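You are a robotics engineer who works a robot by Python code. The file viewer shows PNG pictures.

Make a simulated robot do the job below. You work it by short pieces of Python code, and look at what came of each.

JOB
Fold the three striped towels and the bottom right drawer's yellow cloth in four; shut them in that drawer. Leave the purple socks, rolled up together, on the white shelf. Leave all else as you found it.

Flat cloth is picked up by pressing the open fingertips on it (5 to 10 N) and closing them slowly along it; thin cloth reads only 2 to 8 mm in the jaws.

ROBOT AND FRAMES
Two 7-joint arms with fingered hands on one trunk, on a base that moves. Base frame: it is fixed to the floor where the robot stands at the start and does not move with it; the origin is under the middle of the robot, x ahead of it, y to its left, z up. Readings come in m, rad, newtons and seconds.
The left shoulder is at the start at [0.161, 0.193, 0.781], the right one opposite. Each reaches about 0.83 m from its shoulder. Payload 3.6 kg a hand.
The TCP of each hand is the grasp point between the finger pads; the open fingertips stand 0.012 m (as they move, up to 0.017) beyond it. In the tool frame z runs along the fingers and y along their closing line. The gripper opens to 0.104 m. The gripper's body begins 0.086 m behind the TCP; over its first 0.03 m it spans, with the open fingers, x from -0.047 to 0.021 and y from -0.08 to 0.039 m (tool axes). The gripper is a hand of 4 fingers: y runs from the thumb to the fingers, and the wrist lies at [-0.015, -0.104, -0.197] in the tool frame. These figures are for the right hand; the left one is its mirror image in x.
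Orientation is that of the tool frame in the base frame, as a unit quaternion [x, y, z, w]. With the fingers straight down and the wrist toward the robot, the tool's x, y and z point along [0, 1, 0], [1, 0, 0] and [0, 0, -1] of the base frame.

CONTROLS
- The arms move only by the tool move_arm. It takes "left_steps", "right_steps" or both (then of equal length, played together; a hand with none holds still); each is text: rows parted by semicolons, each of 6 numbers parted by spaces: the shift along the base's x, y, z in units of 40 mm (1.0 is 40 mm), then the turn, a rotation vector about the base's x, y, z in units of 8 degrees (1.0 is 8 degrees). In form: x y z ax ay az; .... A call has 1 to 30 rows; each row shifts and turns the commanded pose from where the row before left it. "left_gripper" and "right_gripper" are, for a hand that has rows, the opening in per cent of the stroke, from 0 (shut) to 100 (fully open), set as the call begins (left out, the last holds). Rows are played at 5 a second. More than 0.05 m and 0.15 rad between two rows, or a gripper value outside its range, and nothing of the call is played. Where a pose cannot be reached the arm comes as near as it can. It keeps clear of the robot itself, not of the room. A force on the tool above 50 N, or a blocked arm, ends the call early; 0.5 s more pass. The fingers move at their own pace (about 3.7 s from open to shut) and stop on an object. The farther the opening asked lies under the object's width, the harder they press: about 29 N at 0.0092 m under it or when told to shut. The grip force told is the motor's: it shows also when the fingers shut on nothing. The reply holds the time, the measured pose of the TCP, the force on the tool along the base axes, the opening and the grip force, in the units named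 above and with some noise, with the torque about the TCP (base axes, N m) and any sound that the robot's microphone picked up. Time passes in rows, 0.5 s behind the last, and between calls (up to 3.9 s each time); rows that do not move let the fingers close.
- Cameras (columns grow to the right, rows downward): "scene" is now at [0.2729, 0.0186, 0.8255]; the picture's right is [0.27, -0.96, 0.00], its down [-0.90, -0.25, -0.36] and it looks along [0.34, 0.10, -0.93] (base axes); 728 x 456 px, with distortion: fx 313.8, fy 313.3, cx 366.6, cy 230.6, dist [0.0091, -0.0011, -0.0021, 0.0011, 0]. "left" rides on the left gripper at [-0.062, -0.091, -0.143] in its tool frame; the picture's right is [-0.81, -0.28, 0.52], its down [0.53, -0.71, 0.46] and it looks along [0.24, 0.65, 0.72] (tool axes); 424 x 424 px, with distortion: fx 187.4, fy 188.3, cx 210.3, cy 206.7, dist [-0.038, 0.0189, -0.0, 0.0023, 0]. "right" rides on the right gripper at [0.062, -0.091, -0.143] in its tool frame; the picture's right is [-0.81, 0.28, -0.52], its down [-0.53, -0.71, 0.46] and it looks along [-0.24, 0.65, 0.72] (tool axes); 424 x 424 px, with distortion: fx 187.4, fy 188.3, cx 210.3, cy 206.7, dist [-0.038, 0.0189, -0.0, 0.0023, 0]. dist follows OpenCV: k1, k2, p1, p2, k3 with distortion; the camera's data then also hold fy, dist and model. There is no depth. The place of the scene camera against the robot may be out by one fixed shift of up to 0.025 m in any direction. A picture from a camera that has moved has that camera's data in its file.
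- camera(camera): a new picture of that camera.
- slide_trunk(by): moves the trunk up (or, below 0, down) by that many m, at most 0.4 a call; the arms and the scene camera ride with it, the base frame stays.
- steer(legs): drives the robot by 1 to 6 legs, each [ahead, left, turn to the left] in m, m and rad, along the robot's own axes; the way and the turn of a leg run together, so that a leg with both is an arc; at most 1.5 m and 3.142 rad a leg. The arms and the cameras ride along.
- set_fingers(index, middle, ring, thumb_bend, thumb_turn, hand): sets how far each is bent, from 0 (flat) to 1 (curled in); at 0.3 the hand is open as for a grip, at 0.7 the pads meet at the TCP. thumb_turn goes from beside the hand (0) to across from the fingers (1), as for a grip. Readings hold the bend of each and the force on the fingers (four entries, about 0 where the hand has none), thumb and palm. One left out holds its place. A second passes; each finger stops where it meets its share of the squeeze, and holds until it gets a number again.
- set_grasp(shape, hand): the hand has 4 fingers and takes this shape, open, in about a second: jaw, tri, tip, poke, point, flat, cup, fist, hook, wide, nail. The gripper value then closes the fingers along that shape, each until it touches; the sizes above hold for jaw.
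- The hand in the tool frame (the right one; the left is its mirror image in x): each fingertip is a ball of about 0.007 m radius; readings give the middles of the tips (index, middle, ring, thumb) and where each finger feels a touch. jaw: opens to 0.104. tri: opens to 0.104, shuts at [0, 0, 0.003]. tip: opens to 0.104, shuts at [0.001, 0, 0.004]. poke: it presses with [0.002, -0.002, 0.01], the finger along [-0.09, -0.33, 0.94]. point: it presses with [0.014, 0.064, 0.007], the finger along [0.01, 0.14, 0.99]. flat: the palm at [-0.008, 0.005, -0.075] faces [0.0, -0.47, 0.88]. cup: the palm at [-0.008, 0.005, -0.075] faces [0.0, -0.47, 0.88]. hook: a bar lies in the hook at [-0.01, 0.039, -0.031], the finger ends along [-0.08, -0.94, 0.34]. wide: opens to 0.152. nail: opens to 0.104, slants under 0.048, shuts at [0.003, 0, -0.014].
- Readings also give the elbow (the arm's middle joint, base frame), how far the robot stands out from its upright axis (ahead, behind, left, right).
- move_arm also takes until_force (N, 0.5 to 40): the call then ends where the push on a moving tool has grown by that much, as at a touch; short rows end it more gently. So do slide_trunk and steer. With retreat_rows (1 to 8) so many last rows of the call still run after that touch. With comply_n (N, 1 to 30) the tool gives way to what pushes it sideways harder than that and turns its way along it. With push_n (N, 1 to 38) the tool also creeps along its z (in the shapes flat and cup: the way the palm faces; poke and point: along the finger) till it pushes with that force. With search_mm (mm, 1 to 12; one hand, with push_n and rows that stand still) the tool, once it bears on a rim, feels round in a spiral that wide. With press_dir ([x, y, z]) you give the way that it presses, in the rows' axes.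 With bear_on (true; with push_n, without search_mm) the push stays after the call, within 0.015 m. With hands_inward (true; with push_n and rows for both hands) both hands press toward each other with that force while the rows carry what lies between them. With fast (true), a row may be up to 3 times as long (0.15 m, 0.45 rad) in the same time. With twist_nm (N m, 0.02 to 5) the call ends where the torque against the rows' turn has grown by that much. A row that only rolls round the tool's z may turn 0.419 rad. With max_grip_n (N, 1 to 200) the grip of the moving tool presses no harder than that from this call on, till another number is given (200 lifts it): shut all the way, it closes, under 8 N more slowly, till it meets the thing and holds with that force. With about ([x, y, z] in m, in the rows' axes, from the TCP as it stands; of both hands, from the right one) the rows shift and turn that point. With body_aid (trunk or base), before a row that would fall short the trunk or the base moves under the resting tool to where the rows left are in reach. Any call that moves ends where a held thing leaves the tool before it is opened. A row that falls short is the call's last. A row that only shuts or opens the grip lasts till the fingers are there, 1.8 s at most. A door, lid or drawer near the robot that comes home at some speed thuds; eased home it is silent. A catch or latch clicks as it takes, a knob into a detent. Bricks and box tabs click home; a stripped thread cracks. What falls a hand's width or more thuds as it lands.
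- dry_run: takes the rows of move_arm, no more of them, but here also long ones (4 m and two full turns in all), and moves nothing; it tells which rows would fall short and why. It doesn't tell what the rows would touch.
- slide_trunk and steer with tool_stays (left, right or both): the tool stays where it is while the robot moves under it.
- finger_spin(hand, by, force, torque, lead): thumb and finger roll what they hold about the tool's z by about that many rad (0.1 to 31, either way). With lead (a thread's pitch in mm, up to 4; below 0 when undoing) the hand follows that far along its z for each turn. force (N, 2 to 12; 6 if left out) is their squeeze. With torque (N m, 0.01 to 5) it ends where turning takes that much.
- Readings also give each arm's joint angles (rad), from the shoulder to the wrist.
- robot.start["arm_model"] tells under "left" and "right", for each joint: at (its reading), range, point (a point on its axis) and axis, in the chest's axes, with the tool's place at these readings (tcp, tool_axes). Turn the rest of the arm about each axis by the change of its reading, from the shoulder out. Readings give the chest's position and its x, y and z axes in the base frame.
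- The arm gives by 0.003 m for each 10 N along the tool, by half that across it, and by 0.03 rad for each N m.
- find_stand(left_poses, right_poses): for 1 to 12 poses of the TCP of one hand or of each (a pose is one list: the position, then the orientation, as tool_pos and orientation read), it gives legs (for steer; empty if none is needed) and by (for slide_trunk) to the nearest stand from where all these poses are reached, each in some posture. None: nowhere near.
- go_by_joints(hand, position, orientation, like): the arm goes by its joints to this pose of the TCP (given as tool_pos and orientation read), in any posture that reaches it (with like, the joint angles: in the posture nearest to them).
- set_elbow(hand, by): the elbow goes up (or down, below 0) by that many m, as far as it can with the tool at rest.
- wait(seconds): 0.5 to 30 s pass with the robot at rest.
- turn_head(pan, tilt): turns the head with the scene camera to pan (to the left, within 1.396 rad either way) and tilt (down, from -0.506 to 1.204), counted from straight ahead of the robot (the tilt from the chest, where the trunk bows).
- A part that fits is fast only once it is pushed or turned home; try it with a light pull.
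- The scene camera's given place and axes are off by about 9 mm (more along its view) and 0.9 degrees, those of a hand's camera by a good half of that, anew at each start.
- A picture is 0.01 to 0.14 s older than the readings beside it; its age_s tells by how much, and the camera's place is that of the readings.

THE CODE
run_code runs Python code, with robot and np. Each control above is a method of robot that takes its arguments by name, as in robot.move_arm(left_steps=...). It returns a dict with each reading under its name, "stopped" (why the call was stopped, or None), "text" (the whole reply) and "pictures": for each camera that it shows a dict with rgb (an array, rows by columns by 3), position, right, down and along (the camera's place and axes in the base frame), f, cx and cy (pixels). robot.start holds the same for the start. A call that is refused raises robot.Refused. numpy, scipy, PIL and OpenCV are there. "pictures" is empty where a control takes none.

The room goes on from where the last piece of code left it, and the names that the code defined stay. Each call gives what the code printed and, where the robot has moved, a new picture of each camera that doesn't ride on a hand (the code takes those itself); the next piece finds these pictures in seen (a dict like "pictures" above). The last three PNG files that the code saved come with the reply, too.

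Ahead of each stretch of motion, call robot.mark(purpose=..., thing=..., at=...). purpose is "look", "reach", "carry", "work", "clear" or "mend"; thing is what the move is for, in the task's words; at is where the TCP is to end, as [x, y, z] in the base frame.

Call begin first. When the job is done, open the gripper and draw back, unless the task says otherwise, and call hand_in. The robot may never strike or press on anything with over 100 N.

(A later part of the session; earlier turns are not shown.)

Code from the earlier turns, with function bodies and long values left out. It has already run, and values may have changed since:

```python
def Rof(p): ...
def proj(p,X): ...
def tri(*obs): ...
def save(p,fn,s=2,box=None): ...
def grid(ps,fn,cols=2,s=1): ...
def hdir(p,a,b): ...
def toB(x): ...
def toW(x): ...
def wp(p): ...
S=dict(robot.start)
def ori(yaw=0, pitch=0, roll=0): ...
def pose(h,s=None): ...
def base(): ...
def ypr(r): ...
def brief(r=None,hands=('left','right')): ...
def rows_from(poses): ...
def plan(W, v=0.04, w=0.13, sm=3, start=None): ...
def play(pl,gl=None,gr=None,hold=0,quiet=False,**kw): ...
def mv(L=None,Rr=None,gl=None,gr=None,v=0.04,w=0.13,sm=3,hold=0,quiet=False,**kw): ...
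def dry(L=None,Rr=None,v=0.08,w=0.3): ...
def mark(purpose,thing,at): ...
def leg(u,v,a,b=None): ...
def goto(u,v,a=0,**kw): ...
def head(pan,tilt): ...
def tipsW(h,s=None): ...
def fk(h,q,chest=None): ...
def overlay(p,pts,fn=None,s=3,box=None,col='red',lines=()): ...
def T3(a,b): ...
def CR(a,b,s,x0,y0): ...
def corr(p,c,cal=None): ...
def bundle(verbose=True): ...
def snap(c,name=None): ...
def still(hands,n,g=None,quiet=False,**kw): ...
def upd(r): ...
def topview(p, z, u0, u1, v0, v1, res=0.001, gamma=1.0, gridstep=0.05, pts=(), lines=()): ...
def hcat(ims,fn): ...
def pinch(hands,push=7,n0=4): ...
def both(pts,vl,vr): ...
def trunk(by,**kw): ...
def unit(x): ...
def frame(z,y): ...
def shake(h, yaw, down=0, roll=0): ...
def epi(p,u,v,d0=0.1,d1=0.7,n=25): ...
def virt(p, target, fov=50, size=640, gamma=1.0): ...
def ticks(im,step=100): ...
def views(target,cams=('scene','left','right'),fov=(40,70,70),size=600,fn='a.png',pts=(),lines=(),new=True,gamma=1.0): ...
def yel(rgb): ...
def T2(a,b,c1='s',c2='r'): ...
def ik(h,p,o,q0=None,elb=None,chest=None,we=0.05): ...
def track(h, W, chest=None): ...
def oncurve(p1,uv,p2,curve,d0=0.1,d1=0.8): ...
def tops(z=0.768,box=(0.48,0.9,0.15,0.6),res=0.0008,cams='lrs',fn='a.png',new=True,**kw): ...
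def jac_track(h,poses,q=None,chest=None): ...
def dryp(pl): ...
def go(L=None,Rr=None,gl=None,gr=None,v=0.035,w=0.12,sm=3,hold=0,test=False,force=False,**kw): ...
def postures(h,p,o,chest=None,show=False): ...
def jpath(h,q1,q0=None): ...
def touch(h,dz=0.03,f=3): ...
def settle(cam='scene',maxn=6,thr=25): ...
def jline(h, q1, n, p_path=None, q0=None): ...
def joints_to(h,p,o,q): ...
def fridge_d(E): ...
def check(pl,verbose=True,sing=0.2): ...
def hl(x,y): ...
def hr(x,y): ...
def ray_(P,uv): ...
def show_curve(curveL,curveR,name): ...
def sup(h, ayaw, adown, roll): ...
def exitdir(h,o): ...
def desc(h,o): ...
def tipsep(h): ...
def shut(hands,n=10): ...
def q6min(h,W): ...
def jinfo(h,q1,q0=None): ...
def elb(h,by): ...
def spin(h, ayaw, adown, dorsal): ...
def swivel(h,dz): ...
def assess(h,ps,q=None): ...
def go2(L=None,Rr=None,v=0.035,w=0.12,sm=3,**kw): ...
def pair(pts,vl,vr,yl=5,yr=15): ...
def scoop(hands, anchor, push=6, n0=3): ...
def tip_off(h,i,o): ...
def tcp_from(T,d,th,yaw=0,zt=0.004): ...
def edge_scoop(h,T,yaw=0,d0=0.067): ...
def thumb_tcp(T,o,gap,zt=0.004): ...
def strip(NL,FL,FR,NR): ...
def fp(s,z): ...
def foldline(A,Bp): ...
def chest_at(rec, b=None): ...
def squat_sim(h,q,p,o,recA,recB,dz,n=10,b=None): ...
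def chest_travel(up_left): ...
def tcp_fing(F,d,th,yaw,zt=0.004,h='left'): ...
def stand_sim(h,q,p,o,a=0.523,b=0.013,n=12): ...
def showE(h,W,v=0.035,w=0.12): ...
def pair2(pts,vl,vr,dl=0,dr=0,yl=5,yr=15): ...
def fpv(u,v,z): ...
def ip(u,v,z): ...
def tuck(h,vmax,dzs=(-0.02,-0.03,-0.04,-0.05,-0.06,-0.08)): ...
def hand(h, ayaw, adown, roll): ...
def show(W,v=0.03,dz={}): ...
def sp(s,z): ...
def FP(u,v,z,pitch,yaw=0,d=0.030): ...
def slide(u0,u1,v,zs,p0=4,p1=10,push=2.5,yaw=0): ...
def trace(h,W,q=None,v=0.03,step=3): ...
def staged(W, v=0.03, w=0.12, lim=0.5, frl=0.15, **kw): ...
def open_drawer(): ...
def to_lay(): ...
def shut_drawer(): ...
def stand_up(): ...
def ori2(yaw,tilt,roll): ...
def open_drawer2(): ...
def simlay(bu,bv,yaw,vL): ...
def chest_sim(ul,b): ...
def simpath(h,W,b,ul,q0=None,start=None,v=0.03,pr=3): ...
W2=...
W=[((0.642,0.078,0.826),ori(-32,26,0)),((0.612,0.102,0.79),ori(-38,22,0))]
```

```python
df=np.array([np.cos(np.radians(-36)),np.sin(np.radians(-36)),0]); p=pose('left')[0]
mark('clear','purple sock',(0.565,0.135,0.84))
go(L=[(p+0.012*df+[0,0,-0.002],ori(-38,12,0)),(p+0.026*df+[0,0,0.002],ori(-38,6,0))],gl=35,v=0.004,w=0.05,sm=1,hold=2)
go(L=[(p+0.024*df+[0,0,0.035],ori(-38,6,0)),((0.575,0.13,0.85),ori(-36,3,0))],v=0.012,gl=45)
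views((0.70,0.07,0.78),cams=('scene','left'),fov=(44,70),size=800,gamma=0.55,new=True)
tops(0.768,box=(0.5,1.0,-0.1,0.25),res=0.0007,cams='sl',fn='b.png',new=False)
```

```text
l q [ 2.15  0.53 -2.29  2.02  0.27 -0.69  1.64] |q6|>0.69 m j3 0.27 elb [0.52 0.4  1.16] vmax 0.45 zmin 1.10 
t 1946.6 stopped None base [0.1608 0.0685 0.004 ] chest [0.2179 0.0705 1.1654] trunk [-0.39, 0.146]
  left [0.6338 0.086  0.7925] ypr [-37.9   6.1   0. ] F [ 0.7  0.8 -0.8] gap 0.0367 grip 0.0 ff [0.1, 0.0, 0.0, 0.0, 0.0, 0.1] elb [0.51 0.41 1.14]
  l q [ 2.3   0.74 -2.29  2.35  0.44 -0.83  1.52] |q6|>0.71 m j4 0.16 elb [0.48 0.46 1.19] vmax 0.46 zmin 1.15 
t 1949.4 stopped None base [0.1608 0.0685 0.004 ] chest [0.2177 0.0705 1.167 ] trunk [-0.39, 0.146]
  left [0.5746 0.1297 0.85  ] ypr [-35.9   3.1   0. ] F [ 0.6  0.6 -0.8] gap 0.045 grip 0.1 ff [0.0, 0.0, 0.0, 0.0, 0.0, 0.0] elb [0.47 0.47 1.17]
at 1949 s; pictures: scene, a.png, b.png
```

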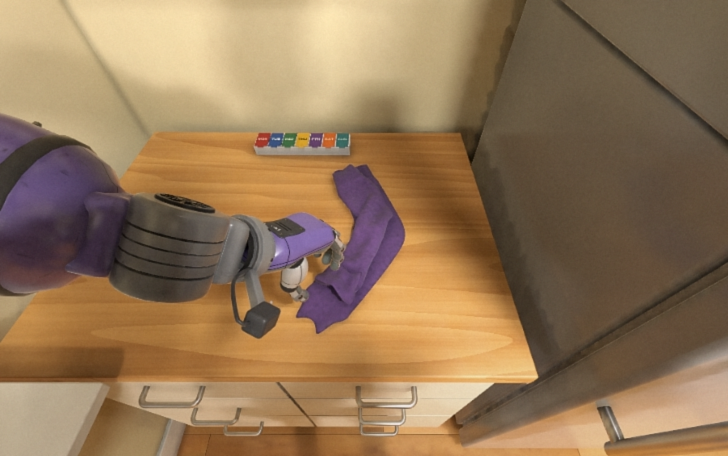

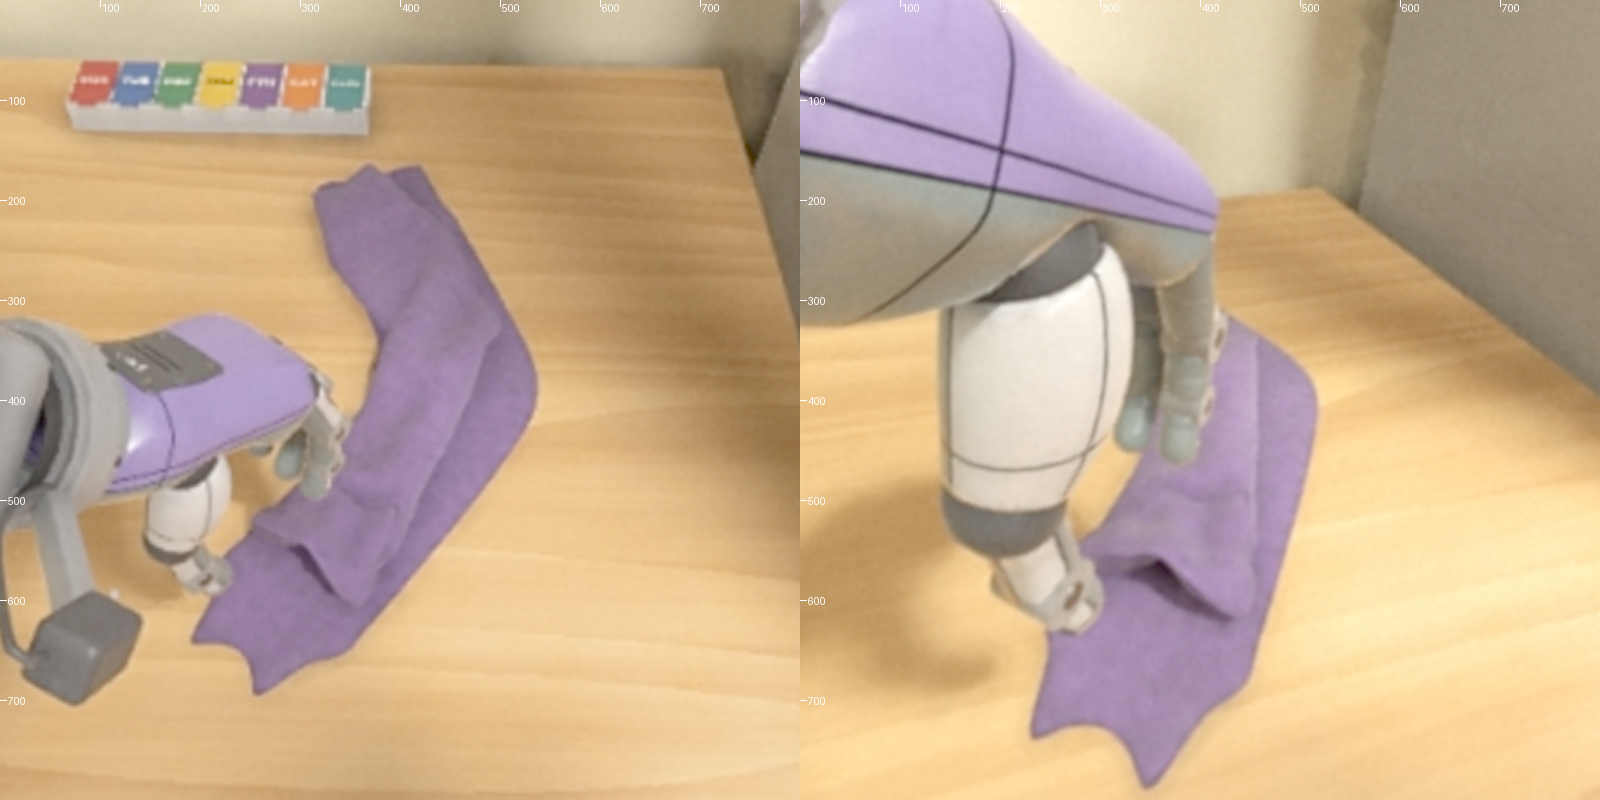

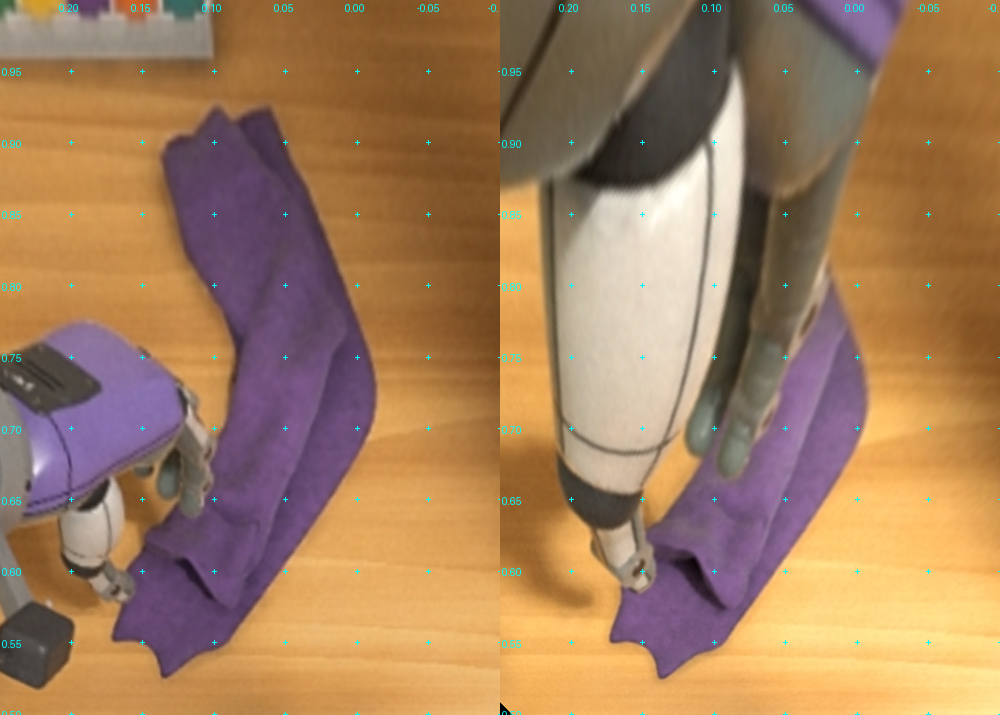

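```python
print(S['left_joint angles'])
def strokeW(u,v,yaw):
    d=np.array([np.cos(np.radians(yaw)),np.sin(np.radians(yaw))])
    f=lambda s,z,p:((u+s*d[0],v+s*d[1],z),ori(yaw,p,0))
    return [f(0,0.83,30),f(0,0.78,40),f(0.01,0.82,10),f(0.06,0.83,-25),f(0.10,0.80,-40),f(0.10,0.86,-10)]
for b_,ul in [((0.16,0.07,0),0.146),((0.16,0.07,0),0.017),((0.08,0.07,0),0.08),((0.08,0.07,0),0.146),((0.08,0.0,0),0.10)]:
    print(b_,ul)
    q=np.array(S['left_joint angles']); p0,o0=pose('left')
    for f in np.linspace(0,1,8)[1:]:
        bb=np.array([0.16,0.07,0])*(1-f)+np.array(b_)*f
        q=jac_track('left',[(p0,o0)],q,chest_sim(0.146+(ul-0.146)*f,bb))[0][0]
    for (u,v,yaw) in [(0.60,0.11,-34),(0.65,0.07,-20),(0.70,0.05,10)]:
        q=simpath('left',strokeW(u,v,yaw),b_,ul,q)
```

```text
[2.194, 0.794, -2.178, 2.351, 0.471, -0.871, 1.407]
(0.16, 0.07, 0) 0.146
left err 0.000 |q6| 0.61..1.10 m j4 0.16 q [ 2.39  0.26 -2.27  1.7   1.37 -0.61  1.  ] elb [0.53 0.32 1.23] vmax 0.49 zmin 1.02 fr 0.28
left err 0.005 |q6| 0.62..1.36 m j2 0.13 q [ 2.31  0.13 -2.24  1.39  1.5  -0.71  1.03] elb [0.54 0.28 1.21] vmax 0.39 zmin 1.04 fr 0.27
left err 0.027 |q6| 0.68..1.70 m j3 0.04 q [ 2.28  0.03 -2.31  1.12  1.6  -0.87  1.35] elb [0.54 0.25 1.2 ] vmax 0.28 zmin 1.09 fr 0.26
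(0.16, 0.07, 0) 0.017
left err 0.040 |q6| 0.39..0.95 m j3 0.11 q [ 1.62  0.15 -2.19  1.14  1.38 -0.52  0.66] elb [0.48 0.28 1.24] vmax 0.45 zmin 1.08 fr 0.30
left err 0.072 |q6| 0.47..0.90 m j2 0.24 q [ 1.42 -0.05 -1.85  0.61  1.36 -0.72  0.49] elb [0.46 0.22 1.19] vmax 0.38 zmin 1.06 fr 0.30
left err 0.095 |q6| 0.66..1.29 m j3 0.15 q [ 1.44 -0.16 -2.08  0.35  1.45 -0.73  0.97] elb [0.46 0.19 1.19] vmax 0.27 zmin 1.08 fr 0.26
(0.08, 0.07, 0) 0.08
left err 0.039 |q6| 0.31..1.03 m j3 0.04 q [ 1.91  0.15 -2.12  1.07  1.62 -0.63  0.41] elb [0.45 0.28 1.2 ] vmax 0.46 zmin 1.02 fr 0.30
left err 0.077 |q6| 0.47..0.98 m j2 0.24 q [ 1.72 -0.16 -1.85  0.34  1.63 -0.81  0.21] elb [0.43 0.18 1.15] vmax 0.38 zmin 1.04 fr 0.30
left err 0.103 |q6| 0.64..1.30 m j3 0.09 q [ 1.75 -0.22 -2.36  0.23  1.9  -0.76  0.78] elb [0.42 0.17 1.15] vmax 0.25 zmin 1.08 fr 0.26
(0.08, 0.07, 0) 0.146
left err 0.014 |q6| 0.51..1.25 m j2 0.18 q [ 2.27  0.19 -2.22  1.29  1.72 -0.63  0.51] elb [0.46 0.3  1.2 ] vmax 0.48 zmin 1.01 fr 0.28
left err 0.058 |q6| 0.45..1.10 m j3 0.21 q [ 2.13  0.01 -2.1   0.84  1.74 -0.8   0.52] elb [0.46 0.24 1.16] vmax 0.39 zmin 1.04 fr 0.29
left err 0.078 |q6| 0.61..1.43 m j3 0.00 q [ 2.03 -0.2  -2.27  0.33  1.88 -0.93  0.78] elb [0.45 0.18 1.13] vmax 0.25 zmin 1.10 fr 0.26
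(0.08, 0.0, 0) 0.1
left err 0.013 |q6| 0.27..1.22 m j3 0.10 q [ 2.18  0.29 -2.38  1.31  1.8  -0.46  0.38] elb [0.45 0.26 1.24] vmax 0.44 zmin 1.01 fr 0.28
left err 0.051 |q6| 0.26..1.14 m j3 0.04 q [ 1.66  0.22 -1.33  0.9   1.05 -1.04  0.36] elb [0.44 0.23 1.11] vmax 0.38 zmin 1.04 fr 0.29
left err 0.079 |q6| 0.99..1.28 m j4 0.17 q [ 1.72 -0.11 -0.97  0.21  0.65 -0.99  0.55] elb [0.45 0.13 1.13] vmax 0.29 zmin 0.99 fr 0.26
at 1949 s; pictures: none, as the robot has not moved
```

```python
N0=np.array([0.546,0.145]); yawS=-34
def SP(s,z,l=0,yaw=None,o=None):
    a=np.radians(yawS if yaw is None else yaw); o=N0 if o is None else o
    return np.array([o[0]+s*np.cos(a)-l*np.sin(a),o[1]+s*np.sin(a)+l*np.cos(a),z])
mark('reach','purple socks, toe',SP(0.017,0.773))
o1=ori(yawS,5,0)
go(L=[(SP(0.015,0.80,-0.003),o1),(SP(0.015,0.787,-0.003),o1)],gl=28,v=0.01)
r=play(plan({'left':[(SP(0.015,0.764,-0.003),o1)]},0.003,0.1,1),until_force=2,quiet=True)
brief(hands=['left']); print(tipsW('left').round(3).tolist())
views(SP(0.02,0.77),cams=('scene','left'),fov=(22,56),size=700,gamma=0.6)
```

```text
l q [ 1.95  0.8  -2.19  2.31  0.15 -0.93  1.53] |q6|>0.88 m j4 0.16 elb [0.47 0.47 1.11] vmax 0.47 zmin 1.11 
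t 1951.6 stopped None base [0.1608 0.0685 0.004 ] chest [0.2178 0.0705 1.1662] trunk [-0.39, 0.146]
  left [0.5565 0.1347 0.7864] ypr [-34.2   4.9   0.1] F [ 0.7  0.8 -0.6] gap 0.0299 grip 0.1 ff [0.1, 0.1, 0.0, 0.1, 0.0, 0.0] elb [0.47 0.47 1.11]
t 1953.4 stopped stopped in row 6 (left hand): the force on the tool changed by as much as was asked; the commanded pose now lies on the row's line, as far along as the tool got base [0.1608 0.0685 0.004 ] chest [0.2177 0.0704 1.1662] trunk [-0.39, 0.146]
  left [0.5567 0.1336 0.774 ] ypr [-34.2   4.8  -0. ] F [0.5 0.5 0. ] gap 0.0302 grip 0.0 ff [0.0, 0.0, 0.0, 0.0, 0.8, 0.1] elb [0.47 0.47 1.1 ]
[[0.57, 0.117, 0.772], [0.581, 0.131, 0.773], [0.59, 0.144, 0.776], [0.538, 0.146, 0.769]]
at 1953 s; pictures: scene, a.png
```

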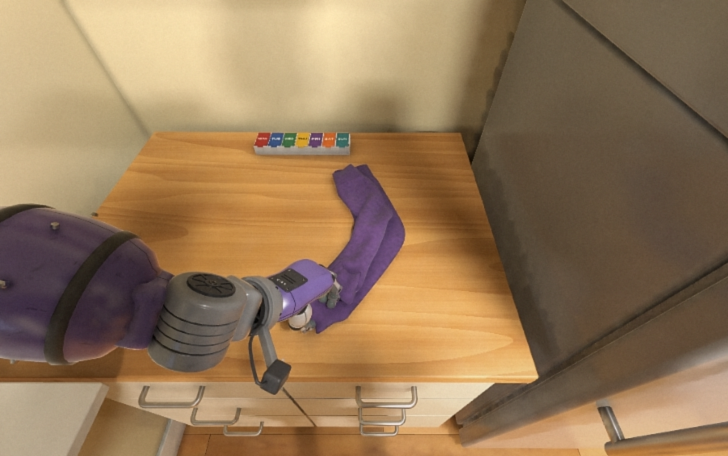

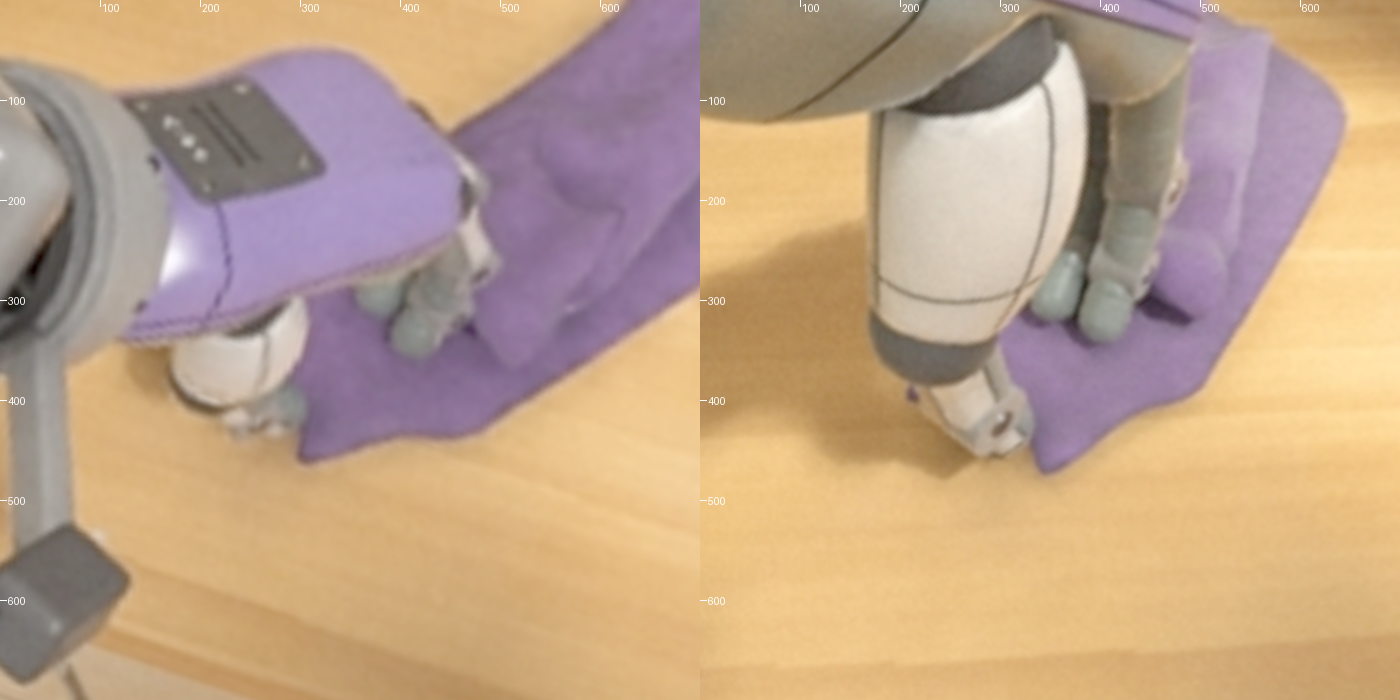

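```python
mark('work','purple socks: roll them up',SP(0.11,0.79))
scoop(['left'],{'left':'fingers'},push=5)
views(SP(0.03,0.775),cams=('scene','left'),fov=(20,50),size=700,gamma=0.6)
```

```text
t 1954.5 stopped None base [0.1608 0.0685 0.004 ] chest [0.2175 0.0705 1.1662] trunk [-0.39, 0.146]
  left [0.5568 0.1337 0.7742] ypr [-34.2   4.7   0. ] F [0.1 1.6 4.6] gap 0.0286 grip 0.1 ff [0.0, 0.0, 0.0, 0.0, 5.1, 0.0] elb [0.47 0.47 1.1 ]
t 1956.6 stopped None base [0.1608 0.0685 0.004 ] chest [0.2177 0.0704 1.1662] trunk [-0.39, 0.146]
  left [0.5692 0.1246 0.7735] ypr [-34.3   5.    0. ] F [0.2 0.2 2.7] gap 0.0 grip 29.2 ff [0.0, 0.1, 0.1, 0.2, 0.1, 0.0] elb [0.47 0.46 1.1 ]
  tipsep left [-0.0038  0.0015 -0.0015]
[[0.564, 0.121, 0.77], [0.58, 0.134, 0.769], [0.585, 0.147, 0.772], [0.572, 0.126, 0.772]]
at 1957 s; pictures: scene, a.png
```

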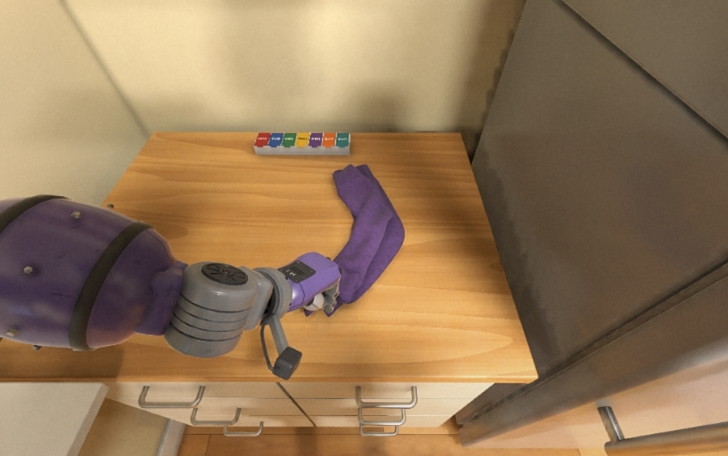

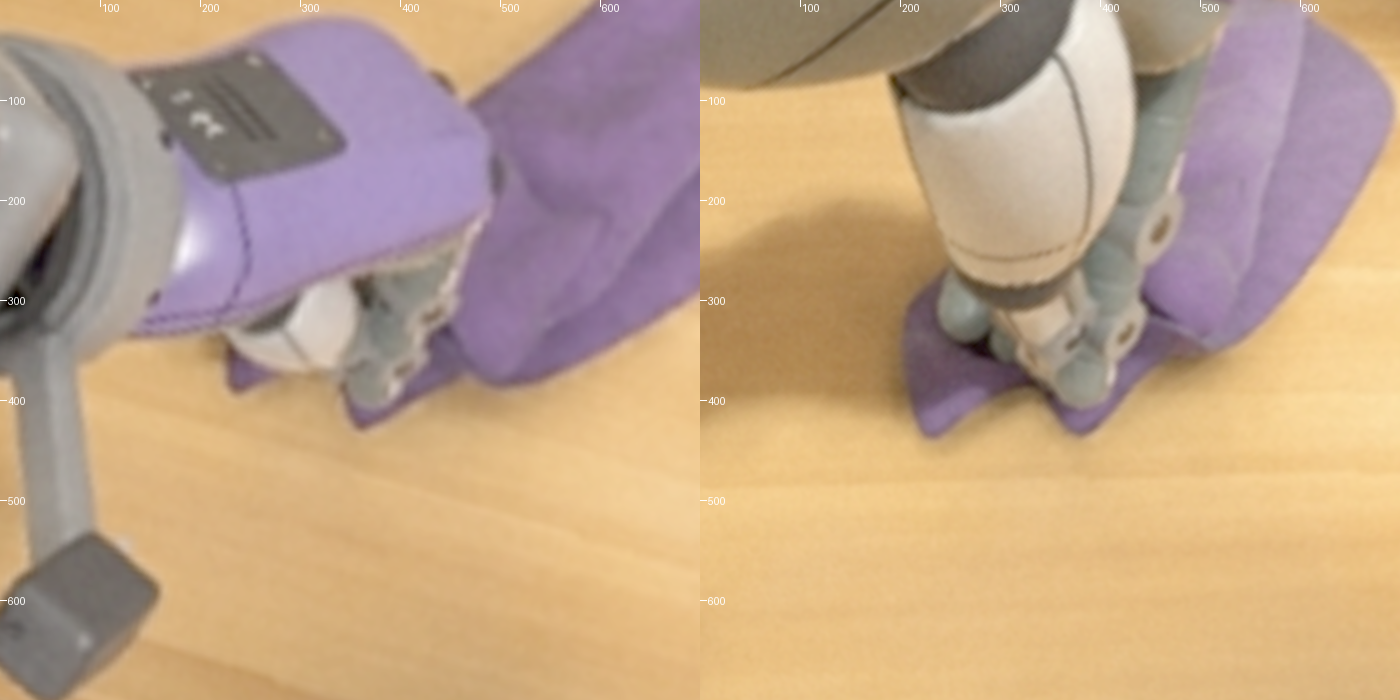

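```python
mark('mend','purple socks, toe',SP(0.05,0.82))
p=pose('left')[0]
go(L=[(p+[0,0,0.02],None),(SP(0.045,0.835,0.0),ori(yawS,10,0))],gl=60,v=0.008,hold=2)
views(SP(0.06,0.775),cams=('scene','left'),fov=(22,50),size=760,gamma=0.55)
tops(0.768,box=(0.52,0.76,-0.03,0.2),res=0.0004,cams='sl',fn='b.png',new=False)
```

```text
l q [ 2.03  0.81 -2.13  2.34  0.21 -0.92  1.51] |q6|>0.90 m j4 0.17 elb [0.47 0.47 1.13] vmax 0.47 zmin 1.10 
t 1959.3 stopped None base [0.1608 0.0685 0.004 ] chest [0.2179 0.0705 1.1656] trunk [-0.39, 0.146]
  left [0.5832 0.121  0.8334] ypr [-33.9   9.6  -0. ] F [ 0.6  0.5 -0.7] gap 0.0637 grip 0.1 ff [0.1, 0.1, 0.0, 0.0, 0.0, 0.1] elb [0.47 0.47 1.13]
at 1959 s; pictures: scene, a.png, b.png
```

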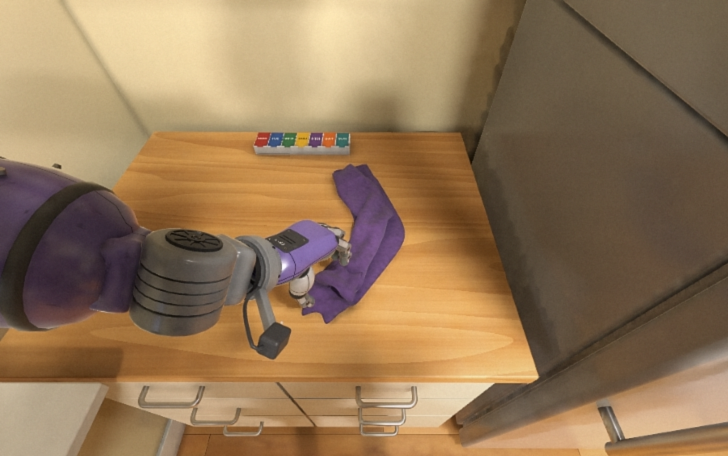

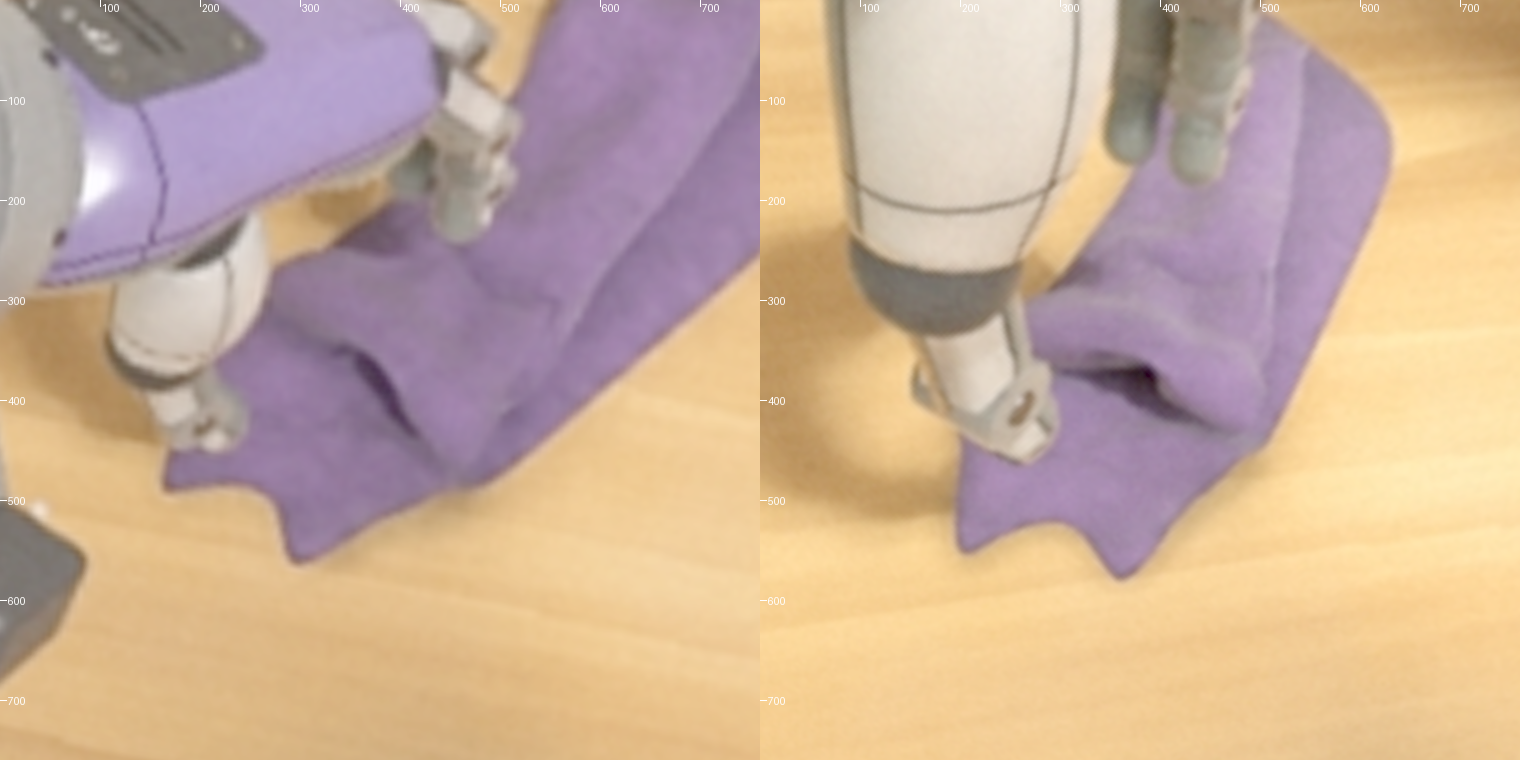

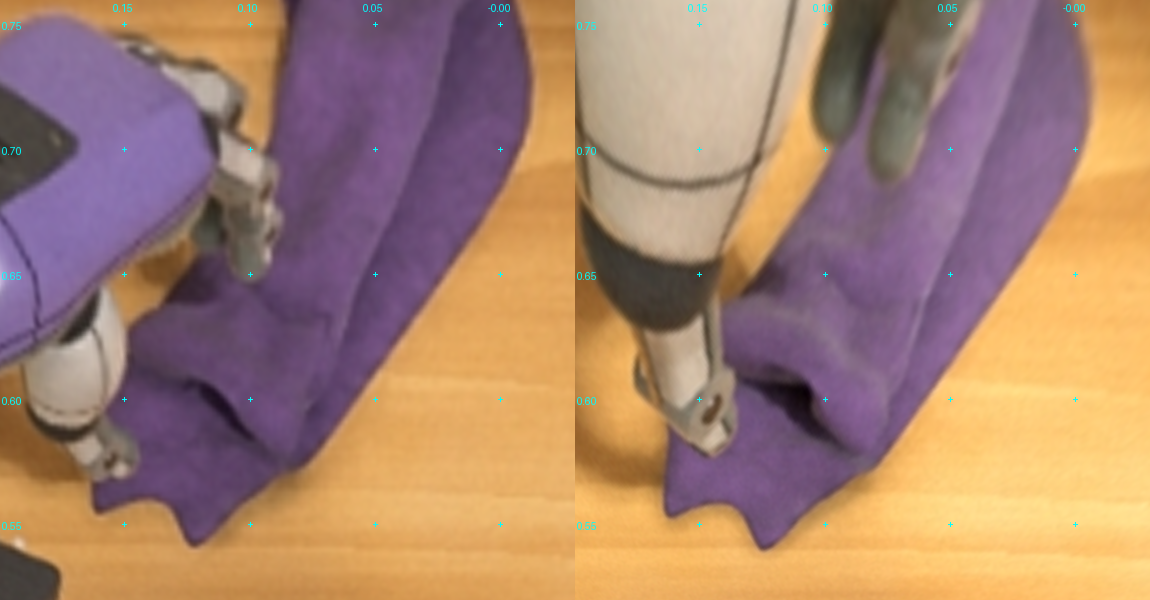

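```python
def span(): t=tipsW('left'); return float(np.linalg.norm((t[0]+t[1])/2-t[3]))
d0=span(); print(d0)
mark('reach','purple socks, toes',SP(0.045,0.776))
F=SP(0.086,0.775,0.0); pt,o1=tcp_fing(F,d0,4,yawS)
go(L=[(pt+[0,0,0.025],o1),(pt+[0,0,0.014],o1)],v=0.008)
t0=np.array(S['left_torque']); f0=np.array(S['left_wrist_force'])
r=play(plan({'left':[(pt-[0,0,0.008],o1)]},0.003,0.1,1),until_force=2.5,quiet=True)
still(['left'],3,push_n=6)
print(tipsW('left').round(3).tolist(),np.array(S['left_torque'])-t0,np.array(S['left_wrist_force'])-f0)
views(SP(0.05,0.775),cams=('scene','left'),fov=(22,56),size=700,gamma=0.6)
```

```text
0.07643261738289477
  l q [ 1.99  0.72 -2.15  2.21  0.28 -0.88  1.49] |q6|>0.88 m j4 0.18 elb [0.48 0.45 1.12] vmax 0.47 zmin 1.12 
t 1961.2 stopped None base [0.1608 0.0685 0.004 ] chest [0.2178 0.0705 1.1661] trunk [-0.39, 0.146]
  left [0.5854 0.118  0.7904] ypr [-33.8   4.2   0.2] F [ 0.8  0.5 -0.4] gap 0.0637 grip 0.1 ff [0.0, 0.0, 0.0, 0.2, 0.1, 0.0] elb [0.48 0.45 1.12]
t 1964.3 stopped None base [0.1608 0.0685 0.004 ] chest [0.2174 0.0705 1.1662] trunk [-0.39, 0.146]
  left [0.5854 0.1177 0.7747] ypr [-33.8   4.2  -0. ] F [0.5 1.1 6.4] gap 0.0637 grip 0.1 ff [0.1, 0.0, 0.0, 0.0, 3.9, 0.0] elb [0.48 0.45 1.1 ]
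[[0.613, 0.092, 0.774], [0.624, 0.106, 0.773], [0.633, 0.119, 0.777], [0.553, 0.14, 0.769]] [ 0.    0.05 -0.02] [-0.4  0.6  6.8]
at 1964 s; pictures: scene, a.png
```

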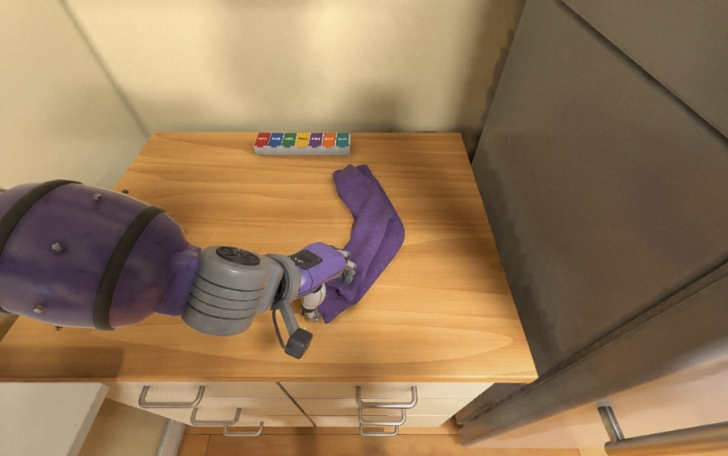

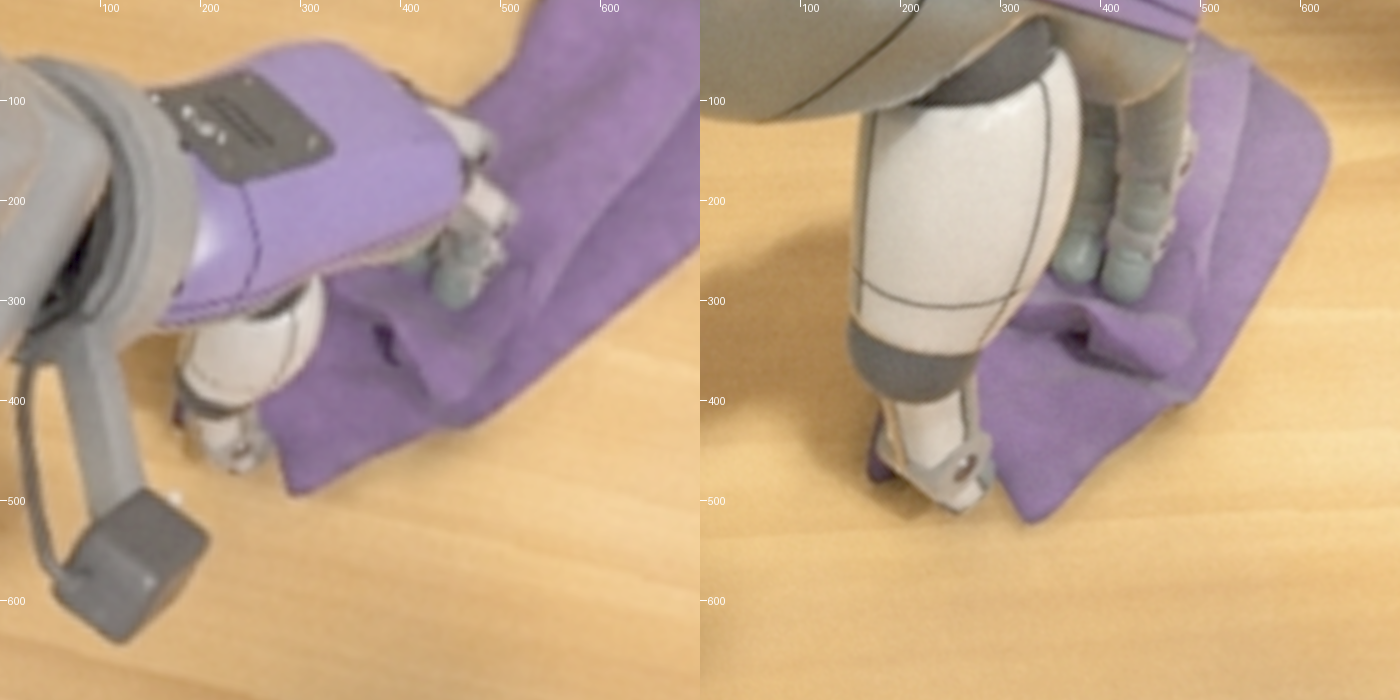

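```python
def sweep(dh,dend,push=6,yaw=None,g=0,maxp=25,hold=4,grip=200):
    # the fingertips stay put, the thumb sweeps in at a level dh below them
    p,o=pose('left'); y,th,_=ypr(o); d=span(); M=o.as_matrix(); F=p+M[:,1]*d/2+M[:,2]*0.004
    n=max(1,int(round((d-dend)/0.0056))); ps=[(p,o)]; th0=np.degrees(np.arcsin(min(0.9,dh/d)))
    for i in range(1,n+1):
        di=d+(dend-d)*i/n; t=min(maxp,th+np.degrees(np.arcsin(min(0.9,dh/di)))-th0); ps.append(tcp_fing(F,di,t,y))
    r=play({'left':ps},gl=g,hold=hold,quiet=True,push_n=push,max_grip_n=grip)
    if r['stopped']: print('stopped',r['stopped']); still(['left'],6,g=g,push_n=push,quiet=True)
    brief(hands=['left']); print('  tipsep',tipsep('left'),tipsW('left').round(3).tolist())
mark('work','purple socks: roll them up',SP(0.12,0.79))
sweep(0.005,0.024)
views(SP(0.075,0.78),cams=('scene','left'),fov=(22,52),size=760,gamma=0.55)
```

```text
t 1967.5 stopped None base [0.1608 0.0685 0.004 ] chest [0.2175 0.0705 1.1661] trunk [-0.39, 0.146]
  left [0.6076 0.1037 0.7768] ypr [-34.1  12.4   0.1] F [1.5 0.2 4. ] gap 0.0 grip 28.9 ff [0.1, 0.1, 0.0, 0.1, 0.2, 0.0] elb [0.47 0.45 1.08]
  tipsep [0.0211 0.0194 0.0152] [[0.609, 0.094, 0.773], [0.618, 0.109, 0.772], [0.623, 0.127, 0.776], [0.597, 0.112, 0.769]]
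at 1968 s; pictures: scene, a.png
```

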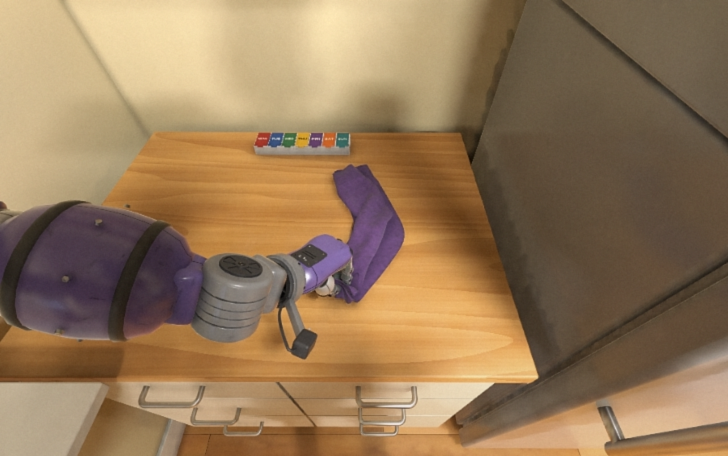

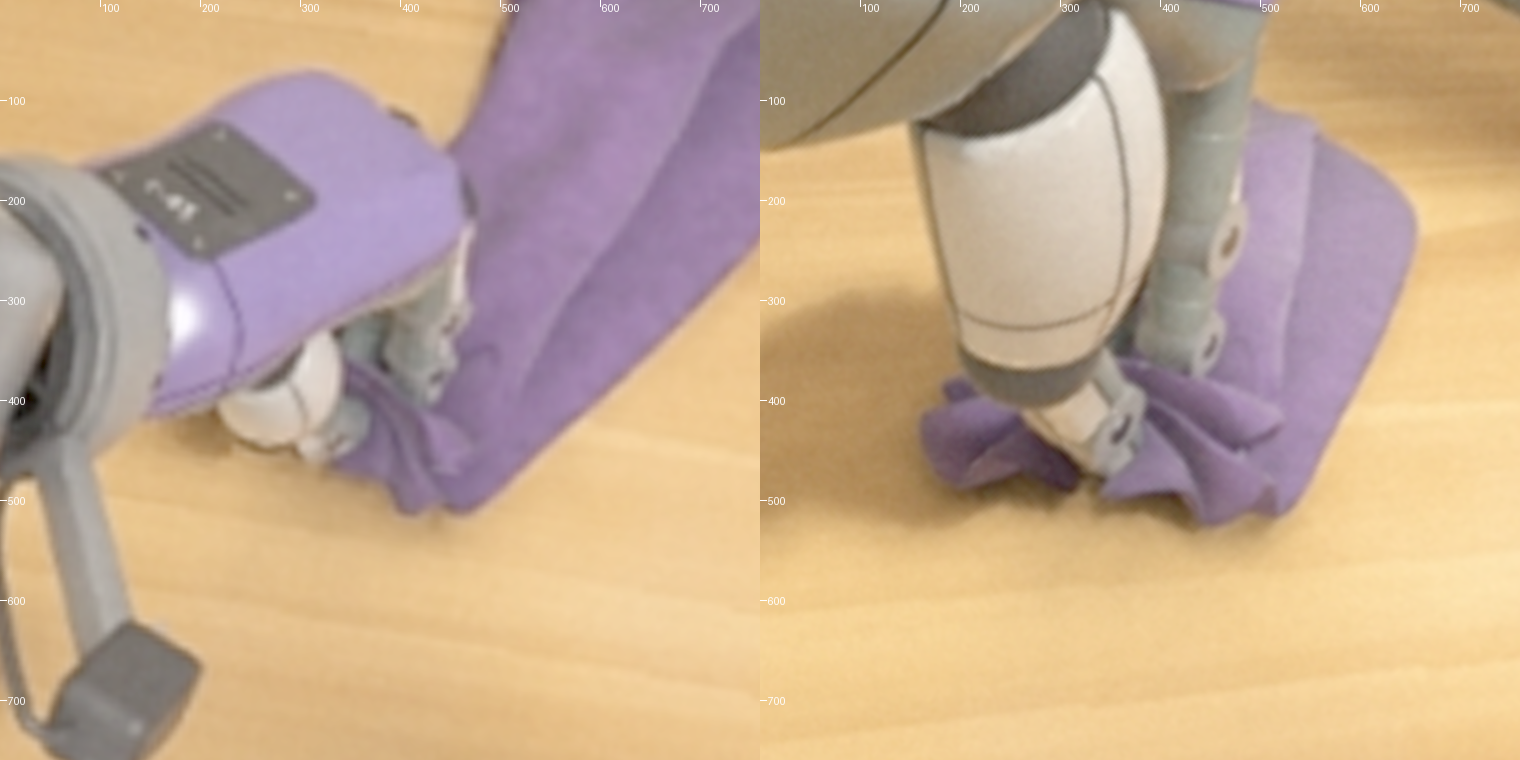

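```python
W=[(SP(0.078,0.80),ori(yawS,5,0)),(SP(0.103,0.81),ori(yawS,-14,0)),(SP(0.127,0.80),ori(yawS,-30,0)),(SP(0.133,0.792),ori(yawS,-33,0))]
if go(L=W,test=True):
    go(L=W,v=0.008,w=0.07,sm=2,hold=1); print('leant' in S['text'],tipsep('left'))
    views(SP(0.125,0.785),cams=('scene','left'),fov=(22,52),size=760,gamma=0.55)
```

```text
l q [ 2.14  0.14 -2.17  1.35  1.75 -0.96  0.55] |q6|>0.75 m j3 0.35 elb [0.55 0.28 1.16] vmax 0.45 zmin 1.09 
test True True
  l q [ 2.13  0.15 -2.14  1.35  1.72 -0.98  0.56] |q6|>0.76 m j3 0.37 elb [0.55 0.29 1.16] vmax 0.45 zmin 1.09 
t 1971.9 stopped None base [0.1608 0.0685 0.004 ] chest [0.2177 0.0704 1.167 ] trunk [-0.39, 0.146]
  left [0.6548 0.0703 0.7891] ypr [-33.9 -33.1  -0.1] F [ 0.5  1.3 -0.1] gap 0.0 grip 29.0 ff [0.0, 0.0, 0.0, 0.0, 0.1, 0.1] elb [0.55 0.3  1.14]
False [0.0174 0.0149 0.0124]
at 1972 s; pictures: scene, a.png
```

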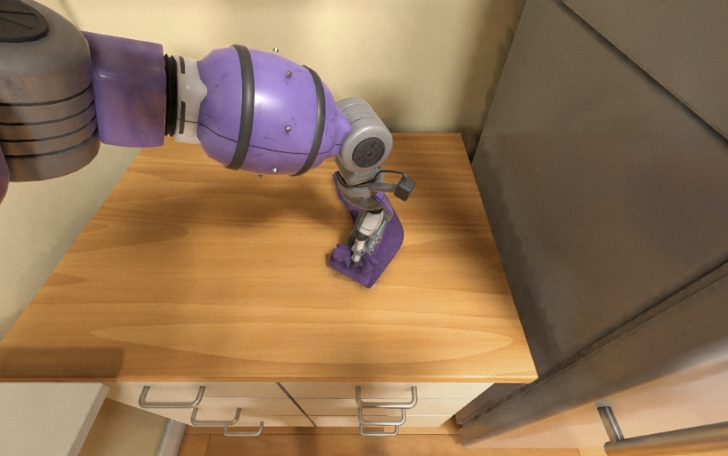

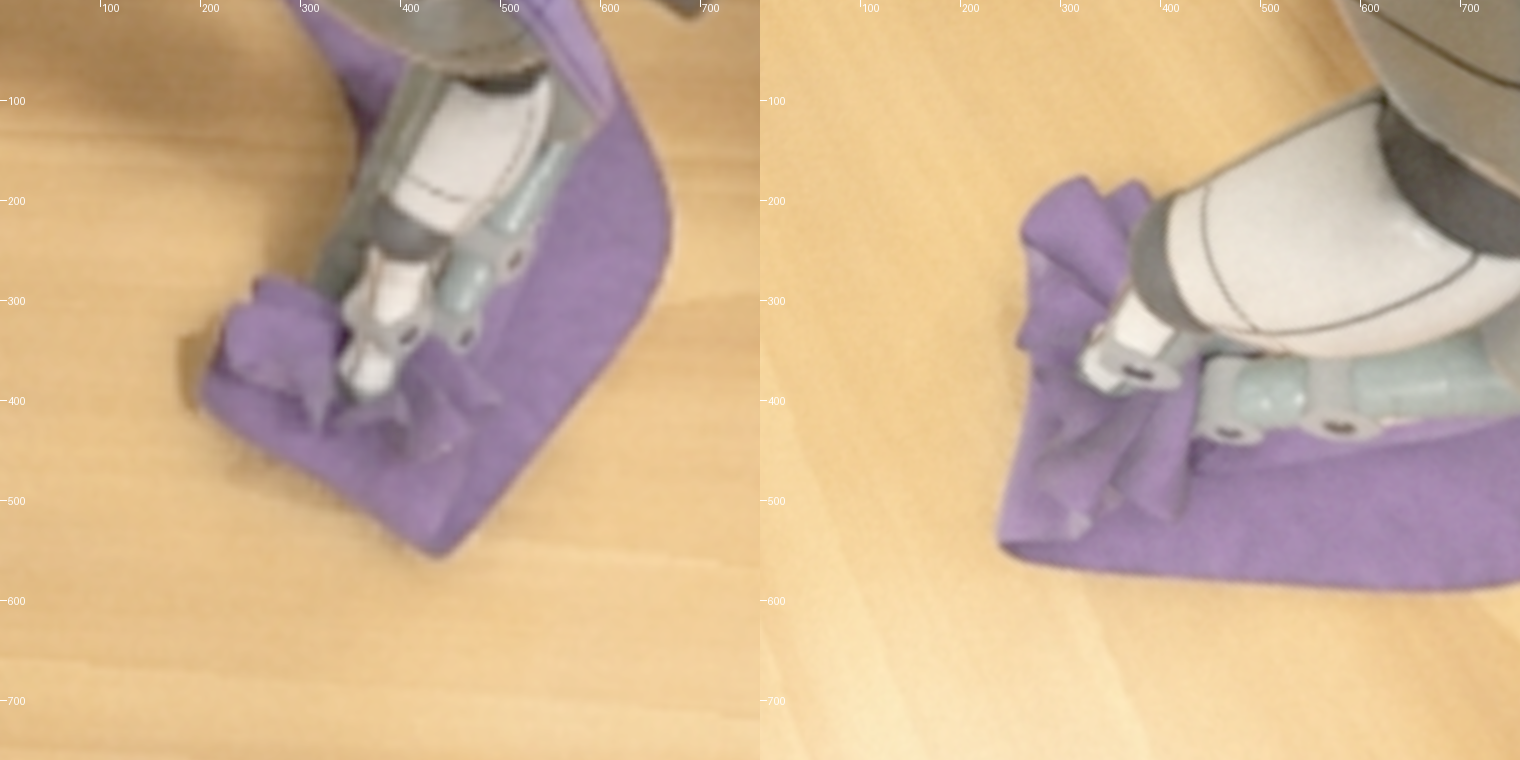

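```python
def tcp_thumb(T,d,th,yaw):
    o=ori(yaw,th,0); M=o.as_matrix(); return np.array(T)+M[:,1]*d/2-M[:,2]*0.003,o
Th=tipsW('left')[3]; print(Th,(Th[:2]-N0)@[np.cos(np.radians(yawS)),np.sin(np.radians(yawS))])
keys_=[(0.127,0.791,0.022,-28),(0.129,0.790,0.028,-22),(0.132,0.789,0.034,-16),(0.136,0.788,0.039,-10),(0.141,0.787,0.044,-4),(0.147,0.786,0.044,1),(0.154,0.7855,0.044,5),(0.161,0.785,0.044,8),(0.168,0.7845,0.044,10),(0.175,0.784,0.044,11),(0.181,0.785,0.044,12),(0.186,0.79,0.044,12),(0.188,0.80,0.044,12),(0.186,0.812,0.044,12)]
ps=[pose('left')]+[tcp_thumb(SP(s,z),d,th,yawS) for s,z,d,th in keys_]
assert check({'left':ps}) and dryp({'left':ps})
play({'left':ps},gl=28)
go(L=[(SP(0.15,0.85),ori(yawS,15,0))],v=0.015,gl=55)
views(SP(0.135,0.78),cams=('scene','left'),fov=(22,52),size=760,gamma=0.55)
tops(0.772,box=(0.58,0.82,-0.05,0.18),res=0.0004,cams='sl',fn='b.png',new=False)
```

```text
[0.6446 0.0789 0.7925] 0.11869639152965
  l q [ 1.96  0.44 -1.97  1.74  0.43 -0.71  1.38] |q6|>0.69 m j3 0.46 elb [0.53 0.37 1.11] vmax 0.38 zmin 1.09 
t 1979.2 stopped None base [0.1608 0.0685 0.004 ] chest [0.2179 0.0705 1.1657] trunk [-0.39, 0.146]
  left [0.7182 0.0293 0.8201] ypr [-34.   12.   -0.2] F [ 0.3  0.3 -0.7] gap 0.0299 grip 0.0 ff [0.0, 0.1, 0.0, 0.0, 0.1, 0.0] elb [0.52 0.37 1.11]
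  l q [ 1.97  0.63 -1.93  2.04  0.31 -0.83  1.42] |q6|>0.72 m j4 0.47 elb [0.5  0.42 1.12] vmax 0.42 zmin 1.11 
t 1981.3 stopped None base [0.1608 0.0685 0.004 ] chest [0.2178 0.0705 1.1661] trunk [-0.39, 0.146]
  left [0.6707 0.0615 0.8498] ypr [-34.   14.8   0.3] F [ 0.4  0.  -0.7] gap 0.0556 grip 0.0 ff [0.1, 0.1, 0.1, 0.0, 0.1, 0.0] elb [0.5  0.42 1.12]
at 1981 s; pictures: scene, a.png, b.png
```

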